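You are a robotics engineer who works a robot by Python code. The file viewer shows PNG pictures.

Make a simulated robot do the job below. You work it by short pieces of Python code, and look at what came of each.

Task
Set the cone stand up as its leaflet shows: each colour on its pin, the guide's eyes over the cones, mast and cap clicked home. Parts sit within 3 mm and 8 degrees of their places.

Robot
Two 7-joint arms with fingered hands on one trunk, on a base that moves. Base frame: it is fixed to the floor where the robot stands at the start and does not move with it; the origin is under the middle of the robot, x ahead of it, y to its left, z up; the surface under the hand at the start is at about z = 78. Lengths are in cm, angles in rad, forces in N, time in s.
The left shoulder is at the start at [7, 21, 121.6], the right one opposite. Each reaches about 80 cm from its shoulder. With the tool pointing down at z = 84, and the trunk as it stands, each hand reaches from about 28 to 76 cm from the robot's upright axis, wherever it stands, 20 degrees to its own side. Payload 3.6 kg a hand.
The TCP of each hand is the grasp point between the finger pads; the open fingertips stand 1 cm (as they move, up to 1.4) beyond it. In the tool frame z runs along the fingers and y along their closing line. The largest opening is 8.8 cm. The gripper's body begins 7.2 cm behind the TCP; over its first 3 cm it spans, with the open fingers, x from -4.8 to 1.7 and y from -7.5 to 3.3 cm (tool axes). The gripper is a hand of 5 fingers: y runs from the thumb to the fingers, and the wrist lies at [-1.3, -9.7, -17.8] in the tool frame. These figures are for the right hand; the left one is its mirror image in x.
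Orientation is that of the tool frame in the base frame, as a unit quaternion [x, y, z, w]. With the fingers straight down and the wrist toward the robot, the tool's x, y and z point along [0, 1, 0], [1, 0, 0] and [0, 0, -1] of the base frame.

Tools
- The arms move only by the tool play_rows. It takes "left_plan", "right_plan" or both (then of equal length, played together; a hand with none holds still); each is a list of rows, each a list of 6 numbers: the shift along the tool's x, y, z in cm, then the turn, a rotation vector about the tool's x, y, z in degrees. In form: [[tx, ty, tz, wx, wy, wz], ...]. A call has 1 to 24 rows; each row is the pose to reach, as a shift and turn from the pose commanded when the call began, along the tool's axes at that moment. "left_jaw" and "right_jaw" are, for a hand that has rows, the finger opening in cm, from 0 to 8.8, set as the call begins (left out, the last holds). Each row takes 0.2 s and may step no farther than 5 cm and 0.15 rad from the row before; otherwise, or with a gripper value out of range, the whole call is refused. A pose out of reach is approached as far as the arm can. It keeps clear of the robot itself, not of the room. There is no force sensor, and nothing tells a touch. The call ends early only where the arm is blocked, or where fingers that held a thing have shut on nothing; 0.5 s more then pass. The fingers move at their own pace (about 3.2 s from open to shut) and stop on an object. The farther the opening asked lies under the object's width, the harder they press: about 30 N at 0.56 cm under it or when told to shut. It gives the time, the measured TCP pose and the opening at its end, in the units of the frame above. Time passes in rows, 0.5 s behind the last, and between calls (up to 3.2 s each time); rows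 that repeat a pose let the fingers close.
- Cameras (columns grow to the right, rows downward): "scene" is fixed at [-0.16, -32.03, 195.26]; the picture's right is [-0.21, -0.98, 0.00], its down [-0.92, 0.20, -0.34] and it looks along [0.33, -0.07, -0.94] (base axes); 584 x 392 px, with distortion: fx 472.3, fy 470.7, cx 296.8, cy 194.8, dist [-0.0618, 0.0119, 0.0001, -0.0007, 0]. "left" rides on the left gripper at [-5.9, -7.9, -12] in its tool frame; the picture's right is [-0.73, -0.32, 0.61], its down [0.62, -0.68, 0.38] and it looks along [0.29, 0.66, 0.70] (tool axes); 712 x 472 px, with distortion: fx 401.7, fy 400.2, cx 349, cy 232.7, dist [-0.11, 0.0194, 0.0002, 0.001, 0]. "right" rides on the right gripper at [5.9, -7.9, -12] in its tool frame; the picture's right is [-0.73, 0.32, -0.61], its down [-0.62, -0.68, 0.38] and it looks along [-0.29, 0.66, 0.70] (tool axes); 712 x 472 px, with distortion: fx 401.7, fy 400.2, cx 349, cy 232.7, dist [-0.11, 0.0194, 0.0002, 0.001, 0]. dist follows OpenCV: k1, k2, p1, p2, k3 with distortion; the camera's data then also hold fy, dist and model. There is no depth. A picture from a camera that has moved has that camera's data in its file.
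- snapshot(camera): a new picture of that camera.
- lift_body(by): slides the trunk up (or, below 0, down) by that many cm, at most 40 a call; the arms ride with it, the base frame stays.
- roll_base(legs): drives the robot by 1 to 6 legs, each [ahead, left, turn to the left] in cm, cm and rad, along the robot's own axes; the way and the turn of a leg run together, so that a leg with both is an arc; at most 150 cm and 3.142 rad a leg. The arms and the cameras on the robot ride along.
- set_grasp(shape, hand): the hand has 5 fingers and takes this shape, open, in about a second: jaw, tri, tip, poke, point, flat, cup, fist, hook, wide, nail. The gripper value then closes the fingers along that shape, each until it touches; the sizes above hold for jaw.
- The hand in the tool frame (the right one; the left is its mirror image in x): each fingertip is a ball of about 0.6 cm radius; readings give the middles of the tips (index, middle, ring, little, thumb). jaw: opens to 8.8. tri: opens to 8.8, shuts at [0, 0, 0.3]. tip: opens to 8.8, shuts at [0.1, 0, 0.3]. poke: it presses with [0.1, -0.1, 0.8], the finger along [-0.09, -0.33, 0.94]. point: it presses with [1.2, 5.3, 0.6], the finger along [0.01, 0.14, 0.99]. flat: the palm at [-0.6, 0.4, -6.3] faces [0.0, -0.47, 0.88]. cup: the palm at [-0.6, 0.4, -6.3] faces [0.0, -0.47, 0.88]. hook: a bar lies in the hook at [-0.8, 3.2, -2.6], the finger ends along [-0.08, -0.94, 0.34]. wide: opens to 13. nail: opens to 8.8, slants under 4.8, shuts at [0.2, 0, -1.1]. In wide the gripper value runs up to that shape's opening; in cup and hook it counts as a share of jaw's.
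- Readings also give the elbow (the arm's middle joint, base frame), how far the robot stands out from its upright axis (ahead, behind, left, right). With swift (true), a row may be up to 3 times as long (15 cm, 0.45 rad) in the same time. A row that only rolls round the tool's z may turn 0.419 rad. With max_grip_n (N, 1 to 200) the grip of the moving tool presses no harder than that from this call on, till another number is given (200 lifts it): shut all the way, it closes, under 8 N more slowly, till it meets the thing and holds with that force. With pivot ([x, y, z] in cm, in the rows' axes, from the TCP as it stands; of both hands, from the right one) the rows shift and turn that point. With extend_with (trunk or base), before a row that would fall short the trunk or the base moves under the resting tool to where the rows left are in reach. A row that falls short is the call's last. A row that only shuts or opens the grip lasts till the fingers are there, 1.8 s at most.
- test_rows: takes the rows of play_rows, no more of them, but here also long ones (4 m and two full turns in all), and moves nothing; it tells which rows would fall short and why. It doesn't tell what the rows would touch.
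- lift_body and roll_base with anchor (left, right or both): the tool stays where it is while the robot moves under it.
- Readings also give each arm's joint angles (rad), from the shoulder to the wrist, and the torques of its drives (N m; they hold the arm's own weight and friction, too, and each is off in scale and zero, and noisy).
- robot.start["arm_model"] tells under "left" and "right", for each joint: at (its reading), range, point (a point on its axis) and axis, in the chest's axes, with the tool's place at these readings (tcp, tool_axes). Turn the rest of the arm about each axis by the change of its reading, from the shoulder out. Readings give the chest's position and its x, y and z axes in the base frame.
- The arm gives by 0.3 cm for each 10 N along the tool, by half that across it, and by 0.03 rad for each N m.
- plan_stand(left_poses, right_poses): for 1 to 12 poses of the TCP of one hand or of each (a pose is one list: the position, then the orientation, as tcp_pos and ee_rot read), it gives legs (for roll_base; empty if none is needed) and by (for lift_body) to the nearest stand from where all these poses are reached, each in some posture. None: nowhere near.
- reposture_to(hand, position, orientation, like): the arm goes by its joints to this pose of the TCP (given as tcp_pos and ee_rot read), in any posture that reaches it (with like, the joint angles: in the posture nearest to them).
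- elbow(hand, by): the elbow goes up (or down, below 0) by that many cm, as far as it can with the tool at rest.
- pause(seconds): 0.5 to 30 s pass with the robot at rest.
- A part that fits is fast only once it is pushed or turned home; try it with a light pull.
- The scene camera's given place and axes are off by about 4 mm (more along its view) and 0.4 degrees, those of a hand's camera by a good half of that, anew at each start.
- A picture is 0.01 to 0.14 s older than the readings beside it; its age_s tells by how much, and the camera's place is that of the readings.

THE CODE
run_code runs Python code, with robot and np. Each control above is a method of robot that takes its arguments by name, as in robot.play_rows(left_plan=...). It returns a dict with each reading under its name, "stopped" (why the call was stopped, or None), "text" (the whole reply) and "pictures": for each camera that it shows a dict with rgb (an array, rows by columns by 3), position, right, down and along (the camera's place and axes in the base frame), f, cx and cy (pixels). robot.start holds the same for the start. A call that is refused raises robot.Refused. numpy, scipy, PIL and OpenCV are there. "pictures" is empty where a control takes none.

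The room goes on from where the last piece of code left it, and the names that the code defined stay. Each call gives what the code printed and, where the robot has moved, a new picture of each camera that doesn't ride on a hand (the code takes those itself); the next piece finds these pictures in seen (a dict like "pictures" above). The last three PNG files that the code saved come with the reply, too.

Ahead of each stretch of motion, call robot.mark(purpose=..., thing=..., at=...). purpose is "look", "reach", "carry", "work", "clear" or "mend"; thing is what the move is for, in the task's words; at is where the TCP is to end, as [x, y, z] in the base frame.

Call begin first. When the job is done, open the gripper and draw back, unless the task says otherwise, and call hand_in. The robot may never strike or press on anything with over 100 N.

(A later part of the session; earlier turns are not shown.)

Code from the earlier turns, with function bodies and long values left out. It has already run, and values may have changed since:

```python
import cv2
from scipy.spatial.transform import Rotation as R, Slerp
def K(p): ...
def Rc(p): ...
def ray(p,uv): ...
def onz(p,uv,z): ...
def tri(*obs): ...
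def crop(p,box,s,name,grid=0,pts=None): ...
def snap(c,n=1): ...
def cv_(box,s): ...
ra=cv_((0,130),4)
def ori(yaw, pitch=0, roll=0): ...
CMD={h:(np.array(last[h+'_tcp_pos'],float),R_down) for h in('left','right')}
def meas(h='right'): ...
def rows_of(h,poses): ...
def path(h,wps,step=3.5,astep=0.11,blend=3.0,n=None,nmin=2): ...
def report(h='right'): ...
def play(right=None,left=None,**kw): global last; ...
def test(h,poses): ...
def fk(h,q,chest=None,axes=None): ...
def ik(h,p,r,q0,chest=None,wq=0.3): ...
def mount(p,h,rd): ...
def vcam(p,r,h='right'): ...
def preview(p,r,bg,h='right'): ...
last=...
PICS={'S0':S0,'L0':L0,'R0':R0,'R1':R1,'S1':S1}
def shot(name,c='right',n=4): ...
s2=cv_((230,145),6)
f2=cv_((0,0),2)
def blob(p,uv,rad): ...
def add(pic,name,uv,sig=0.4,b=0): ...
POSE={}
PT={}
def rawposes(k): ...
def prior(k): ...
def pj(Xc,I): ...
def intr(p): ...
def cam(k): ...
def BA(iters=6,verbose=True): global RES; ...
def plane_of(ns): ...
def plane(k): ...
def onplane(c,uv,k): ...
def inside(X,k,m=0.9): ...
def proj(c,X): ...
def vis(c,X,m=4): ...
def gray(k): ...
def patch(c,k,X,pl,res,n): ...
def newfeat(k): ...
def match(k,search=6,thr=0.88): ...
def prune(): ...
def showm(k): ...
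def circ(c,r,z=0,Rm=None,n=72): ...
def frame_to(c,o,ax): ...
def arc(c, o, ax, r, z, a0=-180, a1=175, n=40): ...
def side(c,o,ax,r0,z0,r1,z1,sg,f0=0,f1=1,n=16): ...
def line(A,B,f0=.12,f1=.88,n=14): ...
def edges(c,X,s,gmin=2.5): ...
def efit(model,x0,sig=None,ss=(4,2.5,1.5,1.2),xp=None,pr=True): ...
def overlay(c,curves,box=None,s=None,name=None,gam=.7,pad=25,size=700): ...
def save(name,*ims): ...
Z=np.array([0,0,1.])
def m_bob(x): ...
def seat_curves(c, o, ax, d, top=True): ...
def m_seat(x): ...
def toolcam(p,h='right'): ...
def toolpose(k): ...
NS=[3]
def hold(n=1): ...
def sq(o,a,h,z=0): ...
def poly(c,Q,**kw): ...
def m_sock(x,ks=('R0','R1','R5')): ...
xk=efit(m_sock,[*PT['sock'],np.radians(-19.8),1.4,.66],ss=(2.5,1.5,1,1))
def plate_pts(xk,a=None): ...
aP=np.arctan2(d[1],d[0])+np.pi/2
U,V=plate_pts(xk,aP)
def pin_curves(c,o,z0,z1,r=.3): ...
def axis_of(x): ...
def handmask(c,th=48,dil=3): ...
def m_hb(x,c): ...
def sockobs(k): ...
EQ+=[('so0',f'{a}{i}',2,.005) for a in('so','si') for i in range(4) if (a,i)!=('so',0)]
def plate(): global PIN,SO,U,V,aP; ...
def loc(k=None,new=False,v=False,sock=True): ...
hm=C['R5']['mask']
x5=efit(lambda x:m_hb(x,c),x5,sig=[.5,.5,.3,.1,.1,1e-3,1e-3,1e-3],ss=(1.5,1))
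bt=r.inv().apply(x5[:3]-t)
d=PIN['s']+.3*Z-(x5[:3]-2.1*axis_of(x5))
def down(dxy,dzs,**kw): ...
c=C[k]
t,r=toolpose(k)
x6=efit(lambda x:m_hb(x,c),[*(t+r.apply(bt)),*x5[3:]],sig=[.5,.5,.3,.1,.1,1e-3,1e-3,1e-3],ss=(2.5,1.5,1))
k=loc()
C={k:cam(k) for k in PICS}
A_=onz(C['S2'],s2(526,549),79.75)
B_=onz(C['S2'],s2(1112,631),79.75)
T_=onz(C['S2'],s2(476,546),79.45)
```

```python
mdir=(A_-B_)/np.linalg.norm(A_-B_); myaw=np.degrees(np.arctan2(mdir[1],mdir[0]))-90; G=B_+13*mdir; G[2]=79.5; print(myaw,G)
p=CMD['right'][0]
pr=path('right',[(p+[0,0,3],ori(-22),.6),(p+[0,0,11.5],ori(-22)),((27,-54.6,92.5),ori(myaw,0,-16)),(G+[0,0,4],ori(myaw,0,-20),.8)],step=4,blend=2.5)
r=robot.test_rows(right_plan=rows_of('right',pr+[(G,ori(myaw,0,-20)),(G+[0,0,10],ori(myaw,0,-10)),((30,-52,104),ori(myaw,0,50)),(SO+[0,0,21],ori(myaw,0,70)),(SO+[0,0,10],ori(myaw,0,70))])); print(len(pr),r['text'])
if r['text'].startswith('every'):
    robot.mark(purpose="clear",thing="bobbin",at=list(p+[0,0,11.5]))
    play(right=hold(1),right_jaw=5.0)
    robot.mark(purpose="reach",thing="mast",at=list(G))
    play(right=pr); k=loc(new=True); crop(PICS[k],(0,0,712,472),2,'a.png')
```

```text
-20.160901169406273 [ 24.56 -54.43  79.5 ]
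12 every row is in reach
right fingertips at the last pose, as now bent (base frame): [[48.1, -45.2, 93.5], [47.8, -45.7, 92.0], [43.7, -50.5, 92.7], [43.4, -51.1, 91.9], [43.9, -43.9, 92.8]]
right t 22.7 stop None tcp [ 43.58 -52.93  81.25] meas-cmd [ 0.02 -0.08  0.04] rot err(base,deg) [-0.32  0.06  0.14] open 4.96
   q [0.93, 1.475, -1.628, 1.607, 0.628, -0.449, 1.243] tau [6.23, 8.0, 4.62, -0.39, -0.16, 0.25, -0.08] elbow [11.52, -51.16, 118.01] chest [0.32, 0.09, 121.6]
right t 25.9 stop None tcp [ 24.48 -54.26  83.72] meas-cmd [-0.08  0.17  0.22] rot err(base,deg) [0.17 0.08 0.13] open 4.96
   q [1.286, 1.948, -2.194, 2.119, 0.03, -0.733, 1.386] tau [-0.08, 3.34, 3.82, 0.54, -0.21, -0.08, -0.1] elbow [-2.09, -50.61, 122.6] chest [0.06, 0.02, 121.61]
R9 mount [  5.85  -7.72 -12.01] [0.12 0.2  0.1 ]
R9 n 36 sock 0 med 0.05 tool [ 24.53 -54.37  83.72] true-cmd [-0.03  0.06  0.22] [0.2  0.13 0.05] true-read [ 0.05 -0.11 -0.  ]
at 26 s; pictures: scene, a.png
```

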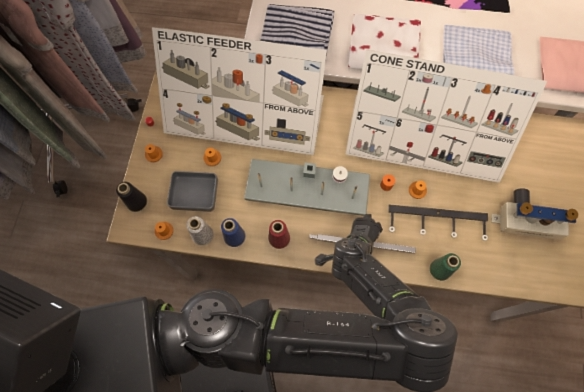

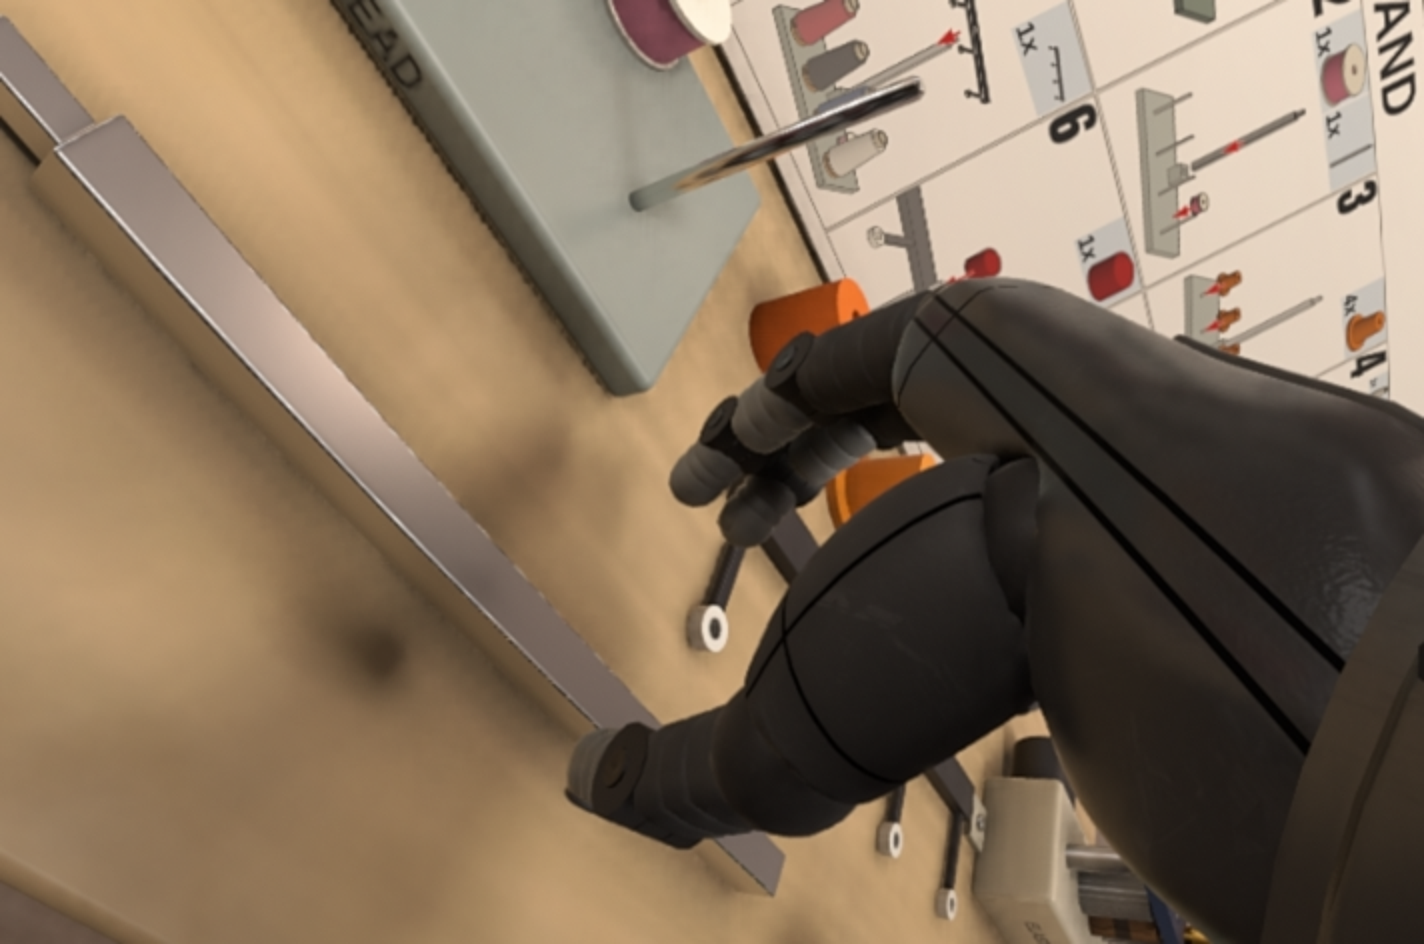

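```python
c=C['R9']; print([(n,proj(c,PT[n])*2) for n in('p4t','p4b','e1','e3','e4')])
add('R9','p4t',f2(921,88),.8); add('R9','p4b',f2(638,201),.8); add('R9','e1',f2(715,629),.4); add('R9','e3',f2(895,839),.4); add('R9','e4',f2(951,904),.4)
BA(5,False); plate(); C={k:cam(k) for k in PICS}; C['R9']['mask']=handmask(C['R9'],55,5)
def mastframe(x):
    # x: bottom-centre (3), rotation vector of frame whose z runs to the top
    return np.array(x[:3]),R.from_rotvec(x[3:6]).as_matrix()
def m_mt(x):
    a=x[3]; ez=np.array([-np.sin(a),np.cos(a),0]); ey=np.array([np.cos(a),np.sin(a),0]); o=np.array(x[:3]); h,L,hs,Ls=x[4:8]; out=[]
    Pm=lambda i,j,k:o+i*Z+j*ey+k*ez
    for k in('R9','R0','S2','L2'):
        c=C[k]; f1=.5 if k=='L2' else .98
        out+=[(c,line(Pm(h,s*h,0),Pm(h,s*h,L),.02,f1,50)) for s in(1,-1)]+[(c,line(Pm(h,-h,0),Pm(h,h,0),.2,.8,6))]
        if k!='L2': out+=[(c,line(Pm(hs,s*hs,L),Pm(hs,s*hs,L+Ls),.2,.9,8)) for s in(1,-1)]+[(c,line(Pm(hs,-hs,L+Ls),Pm(hs,hs,L+Ls),.2,.8,6))]
        if k in('R9','R0'): out+=[(c,line(Pm(h,-h,L),Pm(h,h,L),.1,.9,10))]
    return out
xm=efit(m_mt,[B_[0],B_[1],79.05,np.radians(myaw),.68,24.8,.38,2.0],ss=(5,3,2,1.2,1)); print(np.degrees(xm[3]))
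cv=m_mt(xm); save('a.png',overlay(C['R9'],cv,(0,0,140,140)),overlay(C['R9'],cv,(270,320,420,470)))
save('b.png',overlay(C['R0'],cv,(50,350,170,470)),overlay(C['S2'],cv))
```

```text
[('p4t', array([918.05,  87.05])), ('p4b', array([634.84, 202.18])), ('e1', array([713.02, 628.53])), ('e3', array([894.43, 839.35])), ('e4', array([950.66, 903.54]))]
fit [20.074, -66.839, 78.876, -0.349, 0.665, 25.041, 0.373, 1.95] sd [0.01, 0.029, 0.013, 0.0, 0.003, 0.031, 0.004, 0.016] n 358 / 510 mad 0.19
-19.994810735125306
at 26 s; pictures: a.png, b.png
```

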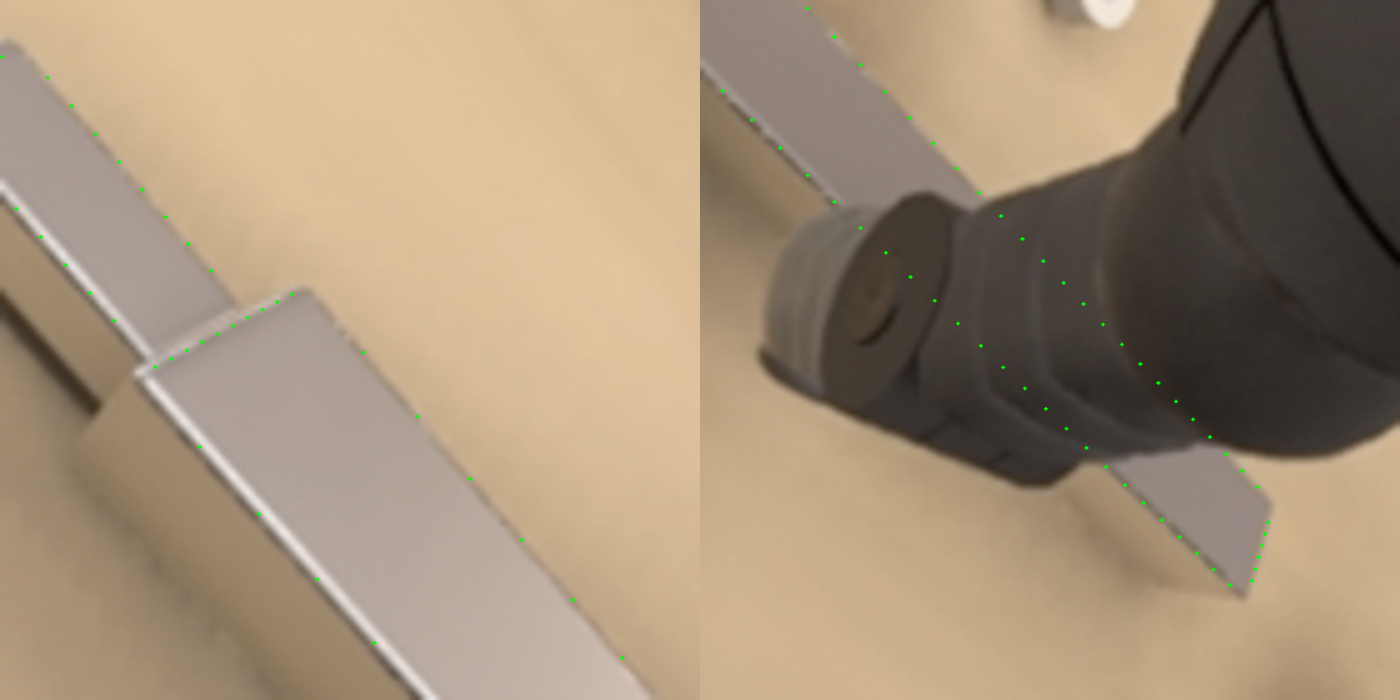

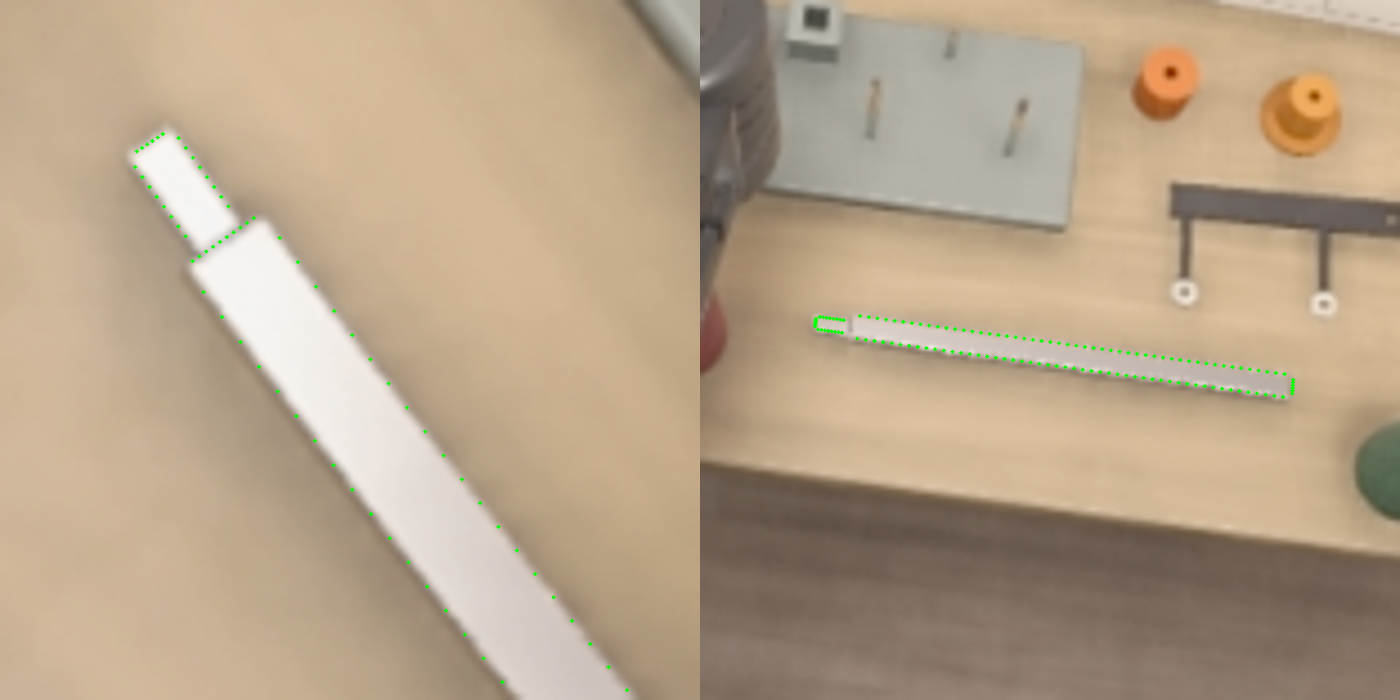

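```python
myaw=np.degrees(xm[3]); mdir=np.array([-np.sin(xm[3]),np.cos(xm[3]),0])
G=xm[:3]+13*mdir+.1*V; G[2]=79.5; off=toolpose('R9')[0]-CMD['right'][0]
play(right=path('right',[(G-off,ori(myaw-.1,0,-19))],step=1.2),right_jaw=3.4)
k=loc(sock=False); c=C[k]
def mast_edges(c,o,M,h=.68,L=25.,rng=(.01,.99),n=60):
    return [(c,line(o+M@[i*h,j*h,0],o+M@[i*h,j*h,L],*rng,n)) for i,j in[(1,1),(1,-1),(-1,-1)]]
M0=np.c_[Z,np.cross(mdir,Z),mdir]; a1=overlay(c,mast_edges(c,xm[:3],M0),(0,0,472,472))
play(right=hold(1),right_jaw=0,max_grip_n=25); print(last['right_fingertips'])
k=loc(sock=False); c=C[k]
save('a.png',a1,overlay(c,mast_edges(c,xm[:3],M0),(0,0,472,472)))
```

```text
right t 27.5 stop None tcp [ 24.69 -54.67  79.31] meas-cmd [0.02 0.05 0.02] rot err(base,deg) [ 0.22 -0.01  0.01] open 3.49
   q [1.194, 1.789, -2.26, 1.991, -0.161, -0.716, 1.693] tau [0.91, 4.54, 3.06, 0.05, -0.29, -0.15, -0.03] elbow [2.24, -51.71, 121.8] chest [0.08, 0.01, 121.61]
R10 mount [  5.88  -7.92 -12.13] [-0.15  0.2   0.18]
R10 n 23 sock 0 med 0.06 tool [ 24.69 -54.67  79.43] true-cmd [0.02 0.06 0.14] [ 0.14 -0.1  -0.02] true-read [-0.    0.    0.12]
right t 29.8 stop None tcp [ 24.68 -54.68  79.3 ] meas-cmd [0.01 0.04 0.01] rot err(base,deg) [ 0.24 -0.    0.1 ] open 0.92
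   q [1.194, 1.789, -2.26, 1.991, -0.161, -0.714, 1.693] tau [1.27, 5.09, 3.06, 0.36, -0.26, -0.24, -0.06] elbow [2.24, -51.71, 121.8] chest [0.07, 0.01, 121.61]
[[0.16, 1.04, 0.42], [-0.88, 0.77, 0.23], [-2.14, -0.61, -5.2], [-2.98, -0.69, -5.6], [0.31, -1.07, 0.26]]
R11 mount [  5.89  -7.91 -12.13] [-0.12  0.2   0.22]
R11 n 23 sock 0 med 0.05 tool [ 24.67 -54.68  79.4 ] true-cmd [0.01 0.05 0.11] [ 0.19 -0.1   0.02] true-read [-0.01  0.    0.1 ]
at 30 s; pictures: scene, a.png
```

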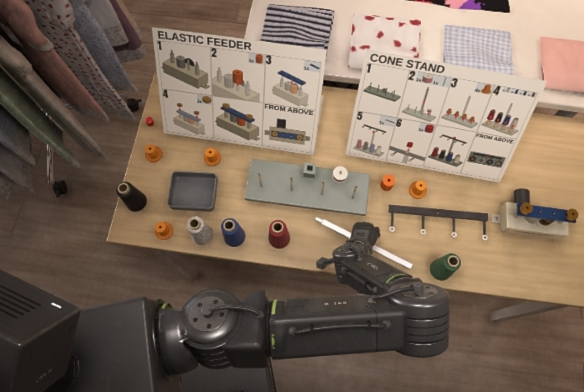

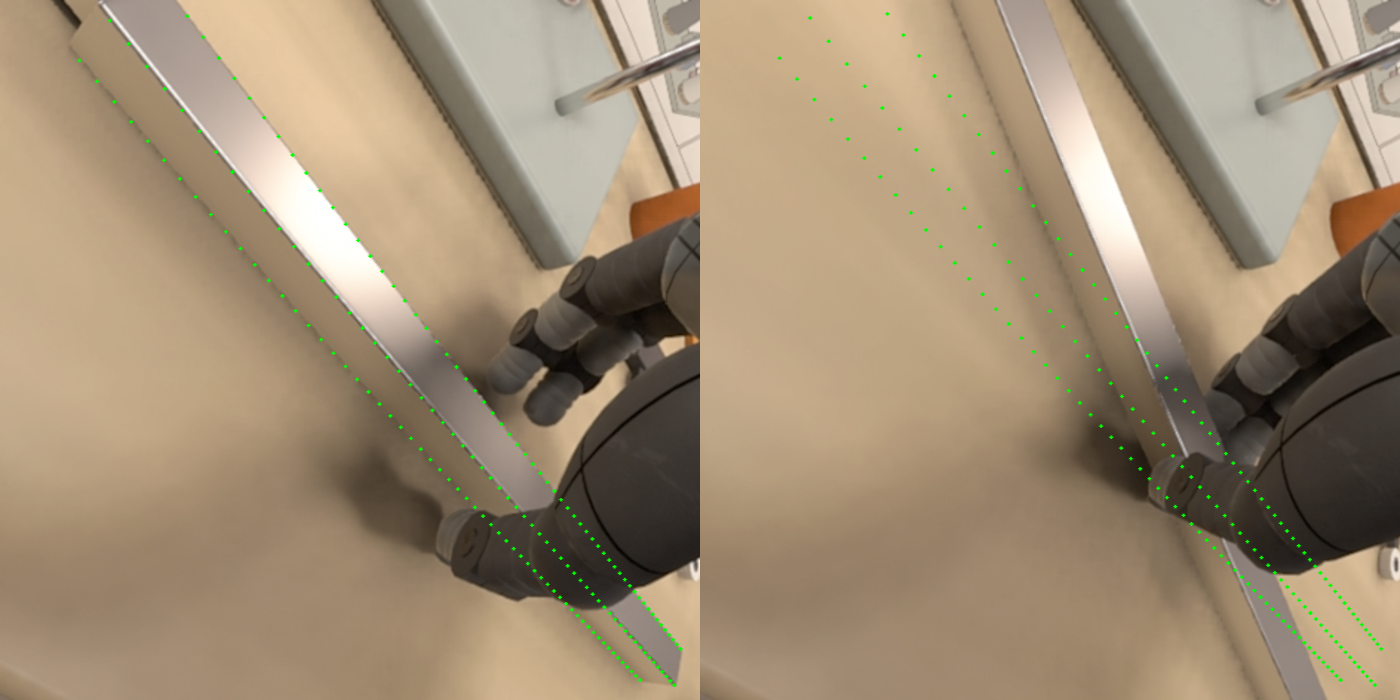

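```python
shot('S3','scene',6); C['S3']=cam('S3'); c=C['R11']; c['mask']=handmask(c,60,6)
cv2.circle(mm:=np.zeros((472,712),np.uint8),(320,325),26,1,-1); cv2.circle(mm,(362,288),26,1,-1); c['mask']|=mm>0; hm=c['mask']
def m_mt2(x):
    a=x[3]; ez=np.array([-np.sin(a),np.cos(a),0]); ey=np.array([np.cos(a),np.sin(a),0]); o=np.array(x[:3]); h,L,hs,Ls=xm[4:8]; out=[]
    Pm=lambda i,j,k:o+i*Z+j*ey+k*ez
    for k in('R11','S3'):
        c=C[k]
        for f0,f1 in([(.02,.98)] if k=='R11' else[(.02,.25),(.78,.98)]): out+=[(c,line(Pm(h,s*h,0),Pm(h,s*h,L),f0,f1,60 if k=='R11' else 15)) for s in(1,-1)]
        if k=='S3': out+=[(c,line(Pm(h,-h,0),Pm(h,h,0),.2,.8,6)),(c,line(Pm(hs,-hs,L+Ls),Pm(hs,hs,L+Ls),.2,.8,6))]
    return out
a=onz(c,(998-700)*472/700*np.array([1,0]),79.55); b=onz(c,np.array([1287-700,699])*472/700,79.55); d=(a-b)/np.linalg.norm(a-b); ang=np.arctan2(d[1],d[0])-np.pi/2
o=xm[:3]+13*mdir-13*d
xm2=efit(m_mt2,[*o,ang],sig=[1,1,.01,1],ss=(6,4,2,1.2,1)); print(np.degrees(xm2[3]))
cv=m_mt2(xm2); save('a.png',overlay(c,cv,(120,0,592,472)),overlay(C['S3'],cv))
t,r=toolpose('R11'); ez=np.array([-np.sin(xm2[3]),np.cos(xm2[3]),0]); Mw=R.from_matrix(np.c_[Z,np.cross(ez,Z),ez])
HO=(r.inv().apply(xm2[:3]+[0,0,.03]-t),r.inv()*Mw)
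def want(o,Mo,HO): rt=Mo*HO[1].inv(); return np.array(o)-rt.apply(HO[0]),rt
Mgoal=R.from_matrix(np.c_[U,V,Z]); print(np.linalg.det(np.c_[U,V,Z]),HO[0])
pg,rg=want(SO+2.5*Z,Mgoal,HO); print(pg,rg.as_matrix())
p0,r0=CMD['right']; sl=Slerp([0,1],R.concatenate([r0,rg]))
pr=path('right',[(p0+[0,0,4],r0,.5),(p0+[1,0,17],sl(.25)),((35,-51,106),sl(.8)),((pg[0],pg[1],105),rg),(pg,rg,.7)],step=3.6,astep=.115,blend=2.5)
print(len(pr)); test('right',pr)
for p,r in pr:
    b=p+r.apply(HO[0]); tp=b+27*(r*HO[1]).apply(Z); print(b,(b-SO)@np.c_[U,V],tp)
```

```text
fit [16.26, -64.6, 78.882, -0.7] sd [0.024, 0.027, 0.009, 0.001] n 104 / 192 mad 0.10
-40.09595140702066
1.0000000000000002 [-11.4   -4.5    4.39]
[ 46.02 -45.58  98.25] [[-0.2   0.88  0.42]
 [ 0.41 -0.32  0.85]
 [ 0.89  0.34 -0.3 ]]
22
every row is in reach
right fingertips at the last pose, as now bent (base frame): [[47.1, -45.6, 98.7], [46.9, -46.0, 97.6], [43.7, -50.7, 97.8], [43.6, -51.5, 97.1], [45.1, -44.9, 98.1]]
[ 16.25 -64.64  79.42] [ 28.48 -21.54] [ 33.65 -44.    79.32]
[ 16.25 -64.64  81.  ] [ 28.48 -21.54] [ 33.65 -44.    80.9 ]
[ 16.33 -64.66  82.79] [ 28.47 -21.46] [ 33.66 -43.96  83.16]
[ 16.71 -64.7   84.8 ] [ 28.37 -21.09] [ 33.7  -43.86  87.28]
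[ 17.28 -64.63  86.91] [ 28.12 -20.57] [ 33.68 -43.83  92.15]
[ 17.92 -64.45  89.06] [ 27.73 -20.04] [ 33.59 -43.95  97.  ]
[ 18.88 -64.    90.6 ] [ 26.99 -19.29] [ 33.68 -44.07 101.2 ]
[ 20.42 -63.15  90.89] [ 25.67 -18.12] [ 34.22 -44.06 104.09]
[ 22.15 -62.12  90.95] [ 24.11 -16.84] [ 34.81 -44.13 106.6 ]
[ 23.93 -60.97  91.09] [ 22.42 -15.56] [ 35.34 -44.32 109.03]
[ 25.74 -59.71  91.34] [ 20.63 -14.27] [ 35.83 -44.64 111.35]
[ 27.59 -58.35  91.71] [ 18.72 -12.99] [ 36.28 -45.08 113.56]
[ 29.47 -56.91  92.2 ] [ 16.73 -11.71] [ 36.69 -45.61 115.63]
[ 31.35 -55.39  92.82] [ 14.67 -10.45] [ 37.08 -46.23 117.57]
[ 33.73 -53.58  93.21] [12.16 -8.82] [ 38.01 -46.59 118.93]
[ 37.15 -51.24  92.88] [ 8.81 -6.39] [ 40.14 -46.26 119.25]
[ 40.82 -48.75  92.44] [ 5.23 -3.78] [ 42.58 -45.77 119.22]
[ 44.34 -46.35  92.02] [ 1.78 -1.28] [ 44.93 -45.33 119.  ]
[ 46.07 -45.16  90.63] [ 0.07 -0.05] [ 46.09 -45.12 117.63]
[ 46.14 -45.11  88.26] [ 0. -0.] [ 46.14 -45.11 115.26]
[ 46.14 -45.11  86.05] [ 0. -0.] [ 46.14 -45.11 113.05]
[ 46.14 -45.11  85.25] [ 0. -0.] [ 46.14 -45.11 112.25]
at 30 s; pictures: scene, a.png
```

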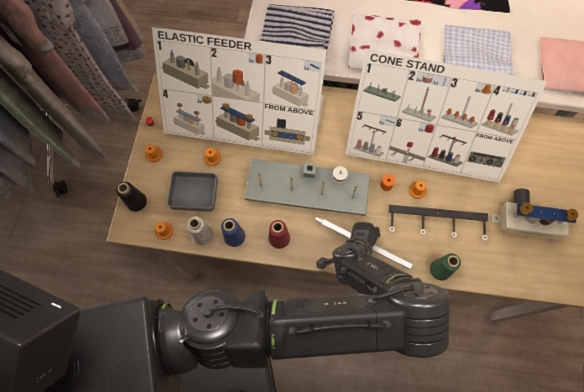

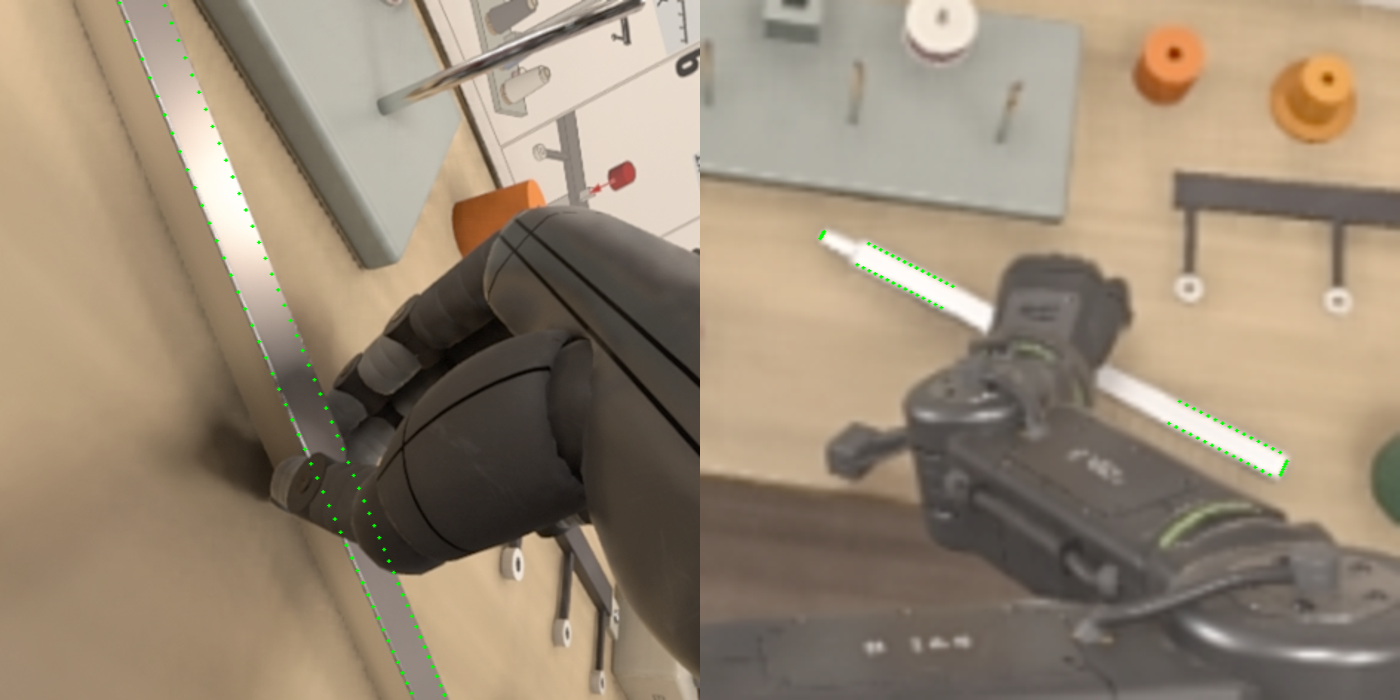

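```python
robot.mark(purpose="carry",thing="mast",at=list(pg-[0,0,5]))
play(right=pr[:3]); print(last['right_fingertips'])
k=loc(sock=False); c=C[k]; t,r=toolpose(k)
save('a.png',overlay(c,mast_edges(c,t+r.apply(HO[0]),(r*HO[1]).as_matrix()),(120,0,592,472)))
```

```text
right t 31.0 stop None tcp [ 24.75 -54.55  83.62] meas-cmd [0.04 0.17 0.17] rot err(base,deg) [-0.04  0.1   0.14] open 0.79
   q [1.084, 1.913, -2.051, 2.096, -0.026, -0.674, 1.531] tau [0.45, 6.62, 3.74, 0.14, -0.24, -0.22, -0.08] elbow [-0.51, -50.77, 124.11] chest [0.07, -0.0, 121.61]
[[0.17, 0.79, 0.22], [-0.7, 0.81, 0.27], [-2.13, -0.39, -5.52], [-3.09, -0.42, -5.9], [-0.31, -1.25, 0.13]]
R12 mount [  5.82  -7.8  -11.94] [-0.13  0.34 -0.06]
R12 n 39 sock 0 med 0.05 tool [ 24.74 -54.65  83.64] true-cmd [0.03 0.07 0.18] [-0.04  0.02  0.14] true-read [-0.01 -0.1   0.02]
at 31 s; pictures: scene, a.png
```

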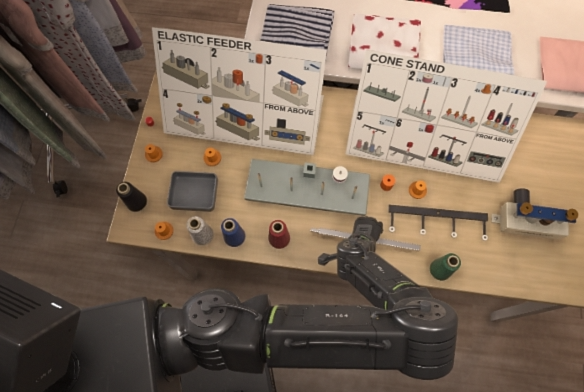

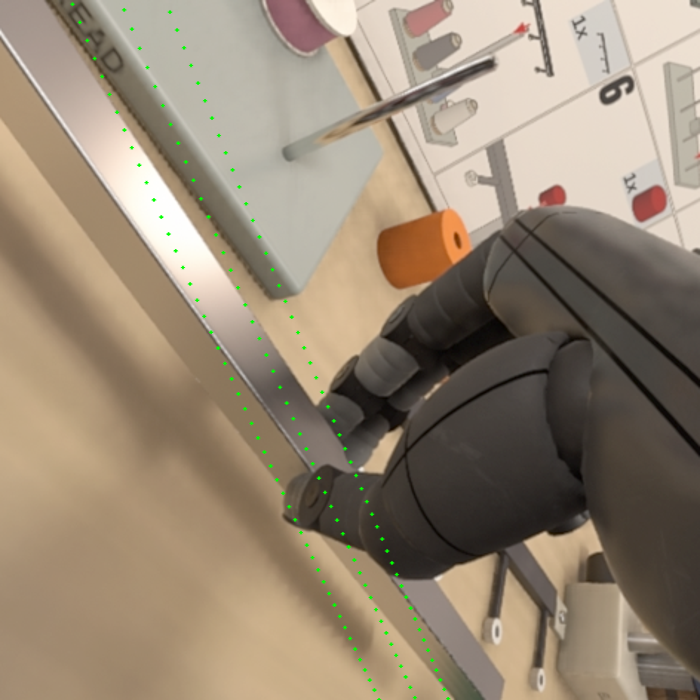

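```python
NL=[4]
def aux():
    i=NL[0]; NL[0]+=1; shot(f'S{i}','scene',6); shot(f'L{i}','left',5); loc(f'L{i}'); C[f'S{i}']=cam(f'S{i}'); return f'S{i}',f'L{i}'
def box_curves(c,o,M,h,z0,z1,rngs=[(.02,.98)],n=40,mid=True):
    q=(c['position']-o)@M; cs=[(i,j) for i in(1,-1) for j in(1,-1)]; out=[]
    for i,j in cs:
        a,b=i*q[0]>h,j*q[1]>h
        if a!=b or (mid and a and b):
            for f0,f1 in rngs: out.append((c,line(o+M@[i*h,j*h,z0],o+M@[i*h,j*h,z1],f0,f1,max(5,int(n*(f1-f0))))))
    return out
def discmask(c,L):
    mm=np.zeros(c['rgb'].shape[:2],np.uint8)
    for u,v,rr in L: cv2.circle(mm,(int(u),int(v)),int(rr),1,-1)
    return mm>0
def hmask(k,th=58):
    c=C[k]; tc=toolcam(c); tips=np.array(PICS[k]['rd']['right_fingertips'])[[0,1,4]]; c['mask']=handmask(c,th,4)|discmask(c,[(*u,rr) for u,rr in zip(proj(tc,tips),(17,17,24))]); return c
ks,kl=aux(); C['R12']=cam('R12'); hmask('R12')
Mi=R.from_matrix(np.c_[Z,np.cross(mdir,Z),mdir]); t,r=toolpose('R12')
def mpose(x,Mi): M=(R.from_rotvec(x[3:6])*Mi).as_matrix(); return x[:3]-13*M[:,2],M
def m_m(x):
    o,M=mpose(x,Mi)
    return box_curves(C['R12'],o,M,.675,0,25,n=70)+box_curves(C[ks],o,M,.675,0,25,[(.02,.25),(.8,.98)],mid=False)+box_curves(C[kl],o,M,.675,0,25,[(.02,.3)],mid=False)+[(C[ks],line(o+M@[.67,-.67,0],o+M@[.67,.67,0],.2,.8,6)),(C[ks],line(o+M@[.38,-.38,27],o+M@[.38,.38,27],.2,.8,6))]
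x0=np.r_[t+r.apply([0,-.2,0])-[0,0,.45],0,0,-.05]
xh=efit(m_m,x0,sig=[.5,.5,.3,.1,.1,.2],ss=(9,6,4,2,1.2,1)); cv=m_m(xh)
save('a.png',overlay(C['R12'],cv,(60,0,532,472)),overlay(C[ks],cv)); o,M=mpose(xh,Mi); save('b.png',overlay(C[kl],box_curves(C[kl],o,M,.675,0,25)),overlay(C['R12'],cv,(280,260,492,472)))
print(o,M)
```

```text
L4 mount [ -5.84  -8.09 -12.11] [0.05 0.01 0.07]
L4 n 211 sock 0 med 0.09 tool [ 39.87  23.96 114.05] true-cmd [-0.13 -0.04  0.05] [ 0.   -0.11  0.01] true-read [-0.01  0.1   0.01]
fit [24.581, -54.85, 83.047, 0.012, 0.008, -0.072] sd [0.021, 0.04, 0.018, 0.002, 0.002, 0.002] n 183 / 267 mad 0.10
[ 19.26 -66.71  82.94] [[ 0.01  0.91  0.41]
 [-0.01 -0.41  0.91]
 [ 1.   -0.01  0.01]]
at 31 s; pictures: a.png, b.png
```

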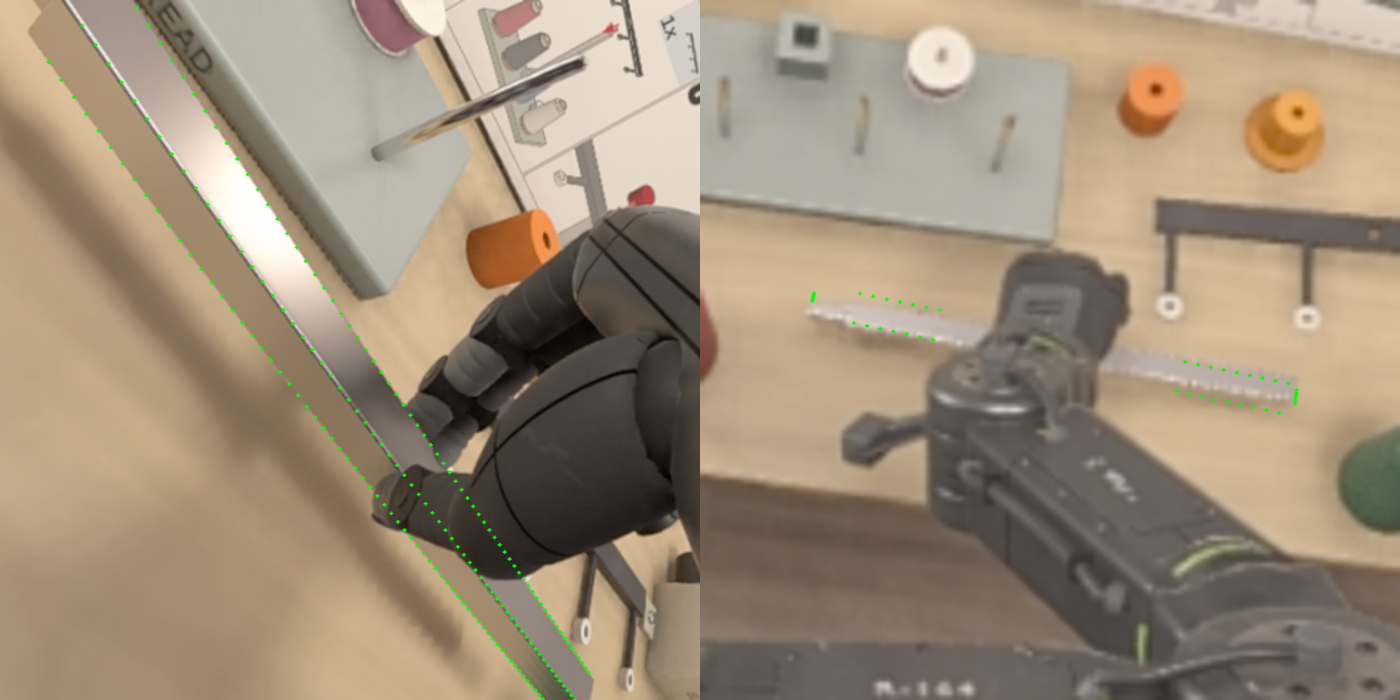

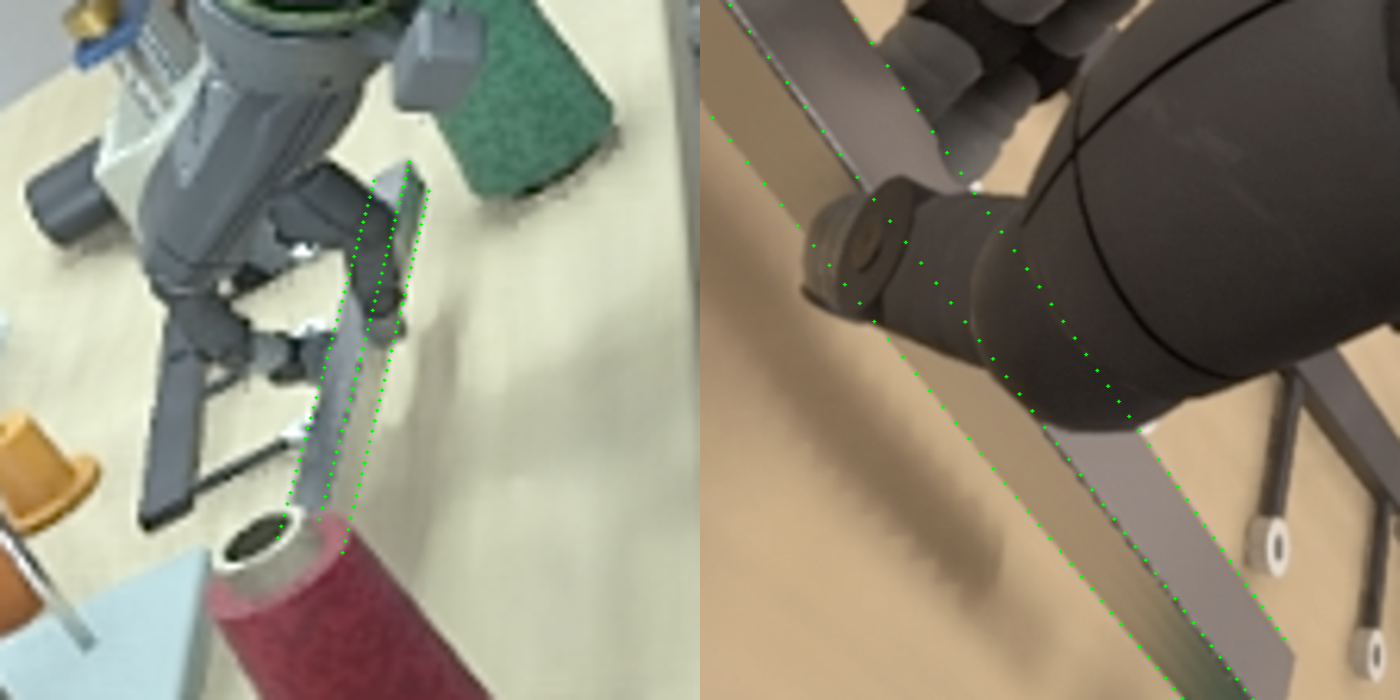

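```python
c=C['R12']; nrm=np.cross(o-c['position'],M[:,2]); nrm/=np.linalg.norm(nrm)
def onpl(cc,uv,p,n): a,d=ray(cc,uv); return a+d*((p-a)@n)/(d@n)
ut=proj(C[ks],o+M@[0,0,27])+[-.6,3]; ub=proj(C[ks],o)+[0,-1.7]
T_=onpl(C[ks],ut,o,nrm);B_=onpl(C[ks],ub,o,nrm); print(T_,B_,np.linalg.norm(T_-B_))
d=(T_-B_)/np.linalg.norm(T_-B_); x0=np.r_[B_+13*d,np.cross(mdir,d)]
xh=efit(m_m,x0,sig=[.5,.5,.3,.1,.1,.2],ss=(2.5,2,1.5,1.2,1)); cv=m_m(xh); o,M=mpose(xh,Mi); print(o,M)
save('a.png',overlay(C['R12'],cv,(60,0,532,472)),overlay(C[ks],cv)); save('b.png',overlay(C[kl],box_curves(C[kl],o,M,.675,0,25)),overlay(C['R12'],cv+poly(C['R12'],[o+M@[i*.68,j*.68,0] for i,j in[(1,1),(1,-1),(-1,-1),(-1,1)]]),(280,260,492,472)))
```

```text
[ 29.23 -41.65  84.51] [ 19.8  -67.06  82.2 ] 27.19816318946982
fit [24.581, -54.853, 83.044, 0.012, 0.008, -0.072] sd [0.021, 0.04, 0.018, 0.002, 0.002, 0.002] n 184 / 267 mad 0.11
[ 19.27 -66.72  82.94] [[ 0.01  0.91  0.41]
 [-0.01 -0.41  0.91]
 [ 1.   -0.01  0.01]]
at 31 s; pictures: a.png, b.png
```

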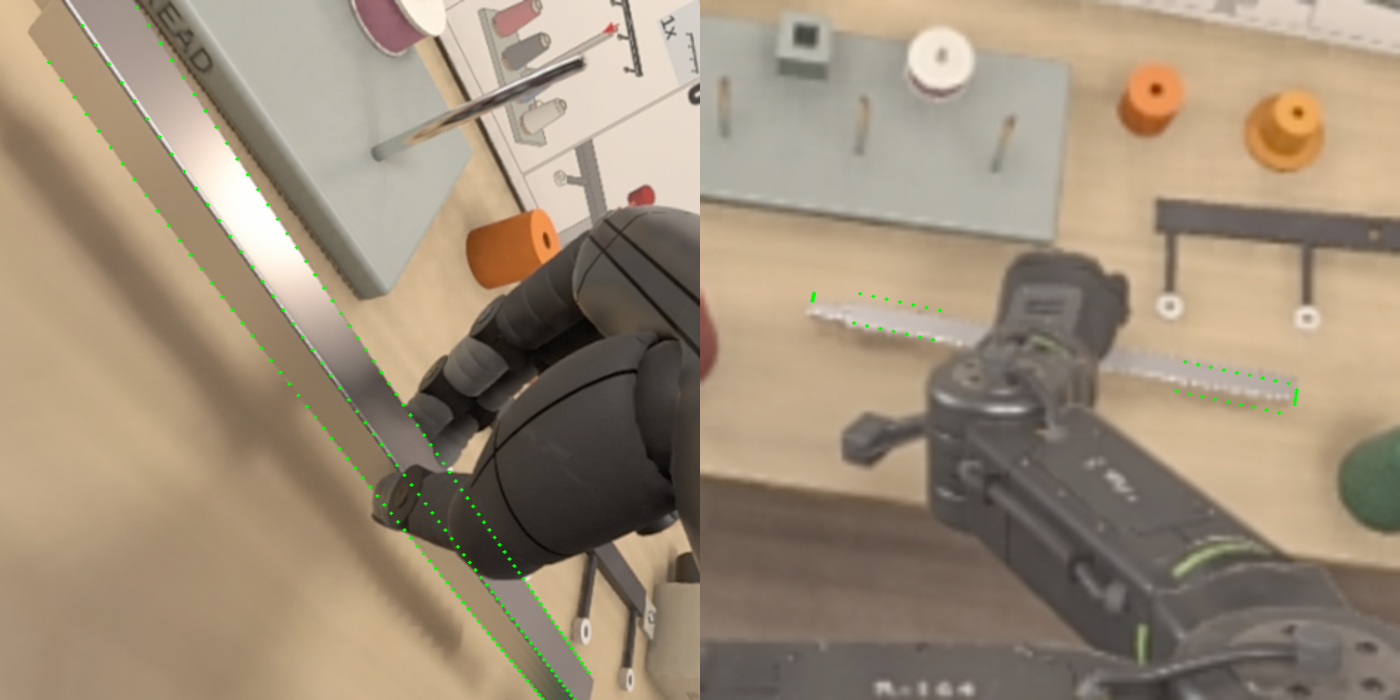

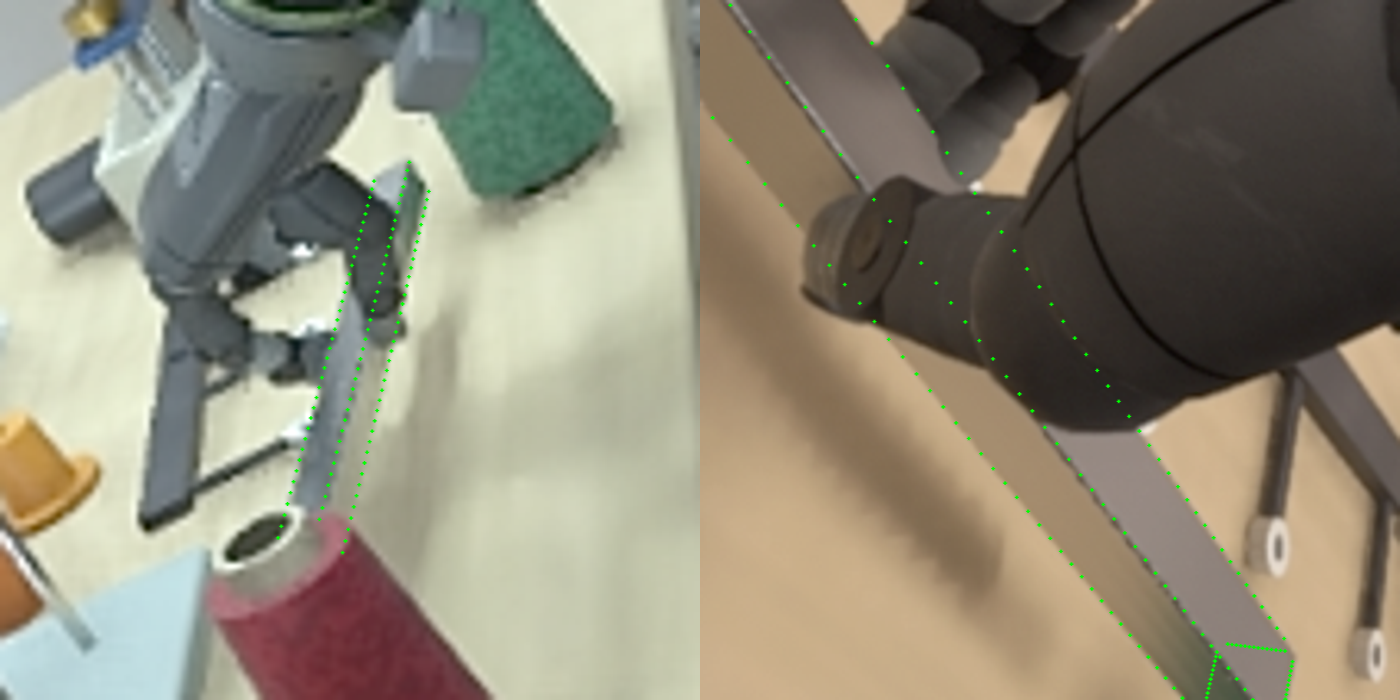

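```python
k=loc(sock=False); hmask(k); ks,kl=aux()
def m_m(x):
    o,M=mpose(x,Mi)
    return box_curves(C[k],o,M,.675,0,25,n=70)+box_curves(C[ks],o,M,.675,0,25,[(.02,.25),(.8,.98)],mid=False)+box_curves(C[kl],o,M,.675,0,25,[(.02,.3)],mid=False)+[(C[ks],line(o+M@[.67,-.67,0],o+M@[.67,.67,0],.2,.8,6)),(C[ks],line(o+M@[.38,-.38,27],o+M@[.38,.38,27],.2,.8,6))]
xh=efit(m_m,xh+[0,0,0,0,0,.04],sig=[.5,.5,.3,.1,.1,.2],ss=(8,5,3,2,1.2,1)); cv=m_m(xh); o,M=mpose(xh,Mi); print(o,M)
save('a.png',overlay(C[k],cv,(40,0,512,472)),overlay(C[ks],cv))
```

```text
R13 mount [  5.82  -7.8  -11.94] [-0.13  0.34 -0.06]
R13 n 39 sock 0 med 0.04 tool [ 24.75 -54.64  83.63] true-cmd [0.04 0.08 0.18] [-0.03  0.01  0.14] true-read [-0.   -0.09  0.01]
L5 mount [ -5.84  -8.09 -12.11] [0.05 0.01 0.07]
L5 n 210 sock 0 med 0.10 tool [ 39.88  23.96 114.04] true-cmd [-0.12 -0.04  0.04] [ 0.   -0.11  0.02] true-read [-0.   0.1  0. ]
fit [24.582, -54.859, 83.025, 0.012, 0.008, -0.072] sd [0.021, 0.04, 0.018, 0.002, 0.002, 0.002] n 185 / 267 mad 0.11
[ 19.27 -66.72  82.92] [[ 0.01  0.91  0.41]
 [-0.01 -0.41  0.91]
 [ 1.   -0.01  0.01]]
at 31 s; pictures: a.png
```

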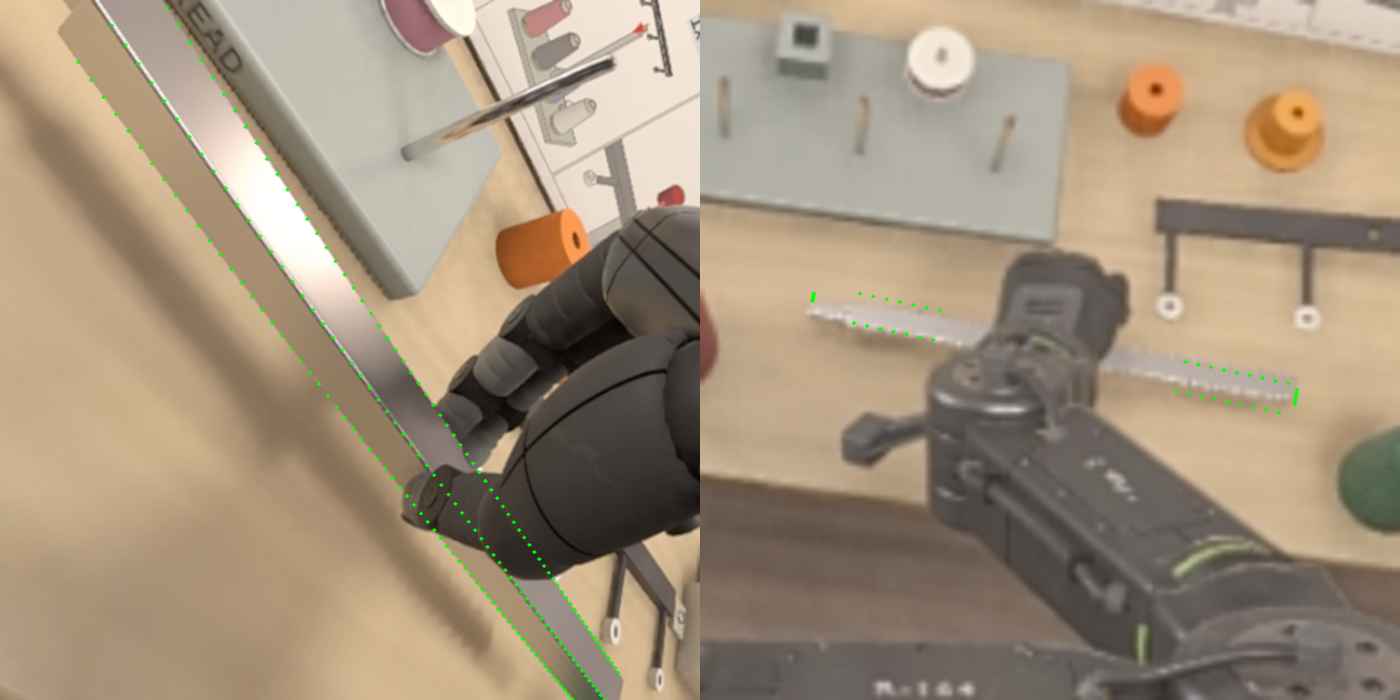

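```python
ims=[];ims2=[]
for i in range(4):
    p=robot.snapshot(camera='scene')['pictures']['scene']; c=dict(C[ks]); c['rgb']=p['rgb']; ims.append(overlay(c,box_curves(c,o,M,.675,0,25,mid=False),(300,215,430,265),5)); 
    q=robot.snapshot(camera='right')['pictures']['right']; c=dict(C[k]); c['rgb']=q['rgb']; ims2.append(overlay(c,box_curves(c,o,M,.675,0,25),(50,0,180,50),5)); print(p['age_s'],q['age_s'])
save('a.png',np.vstack(ims),np.vstack(ims2)); print(PICS[ks]['age_s'],seen['scene']['age_s'])
```

```text
0.037 0.054
0.037 0.054
0.037 0.054
0.037 0.054
0.037 0.037
at 31 s; pictures: a.png
```

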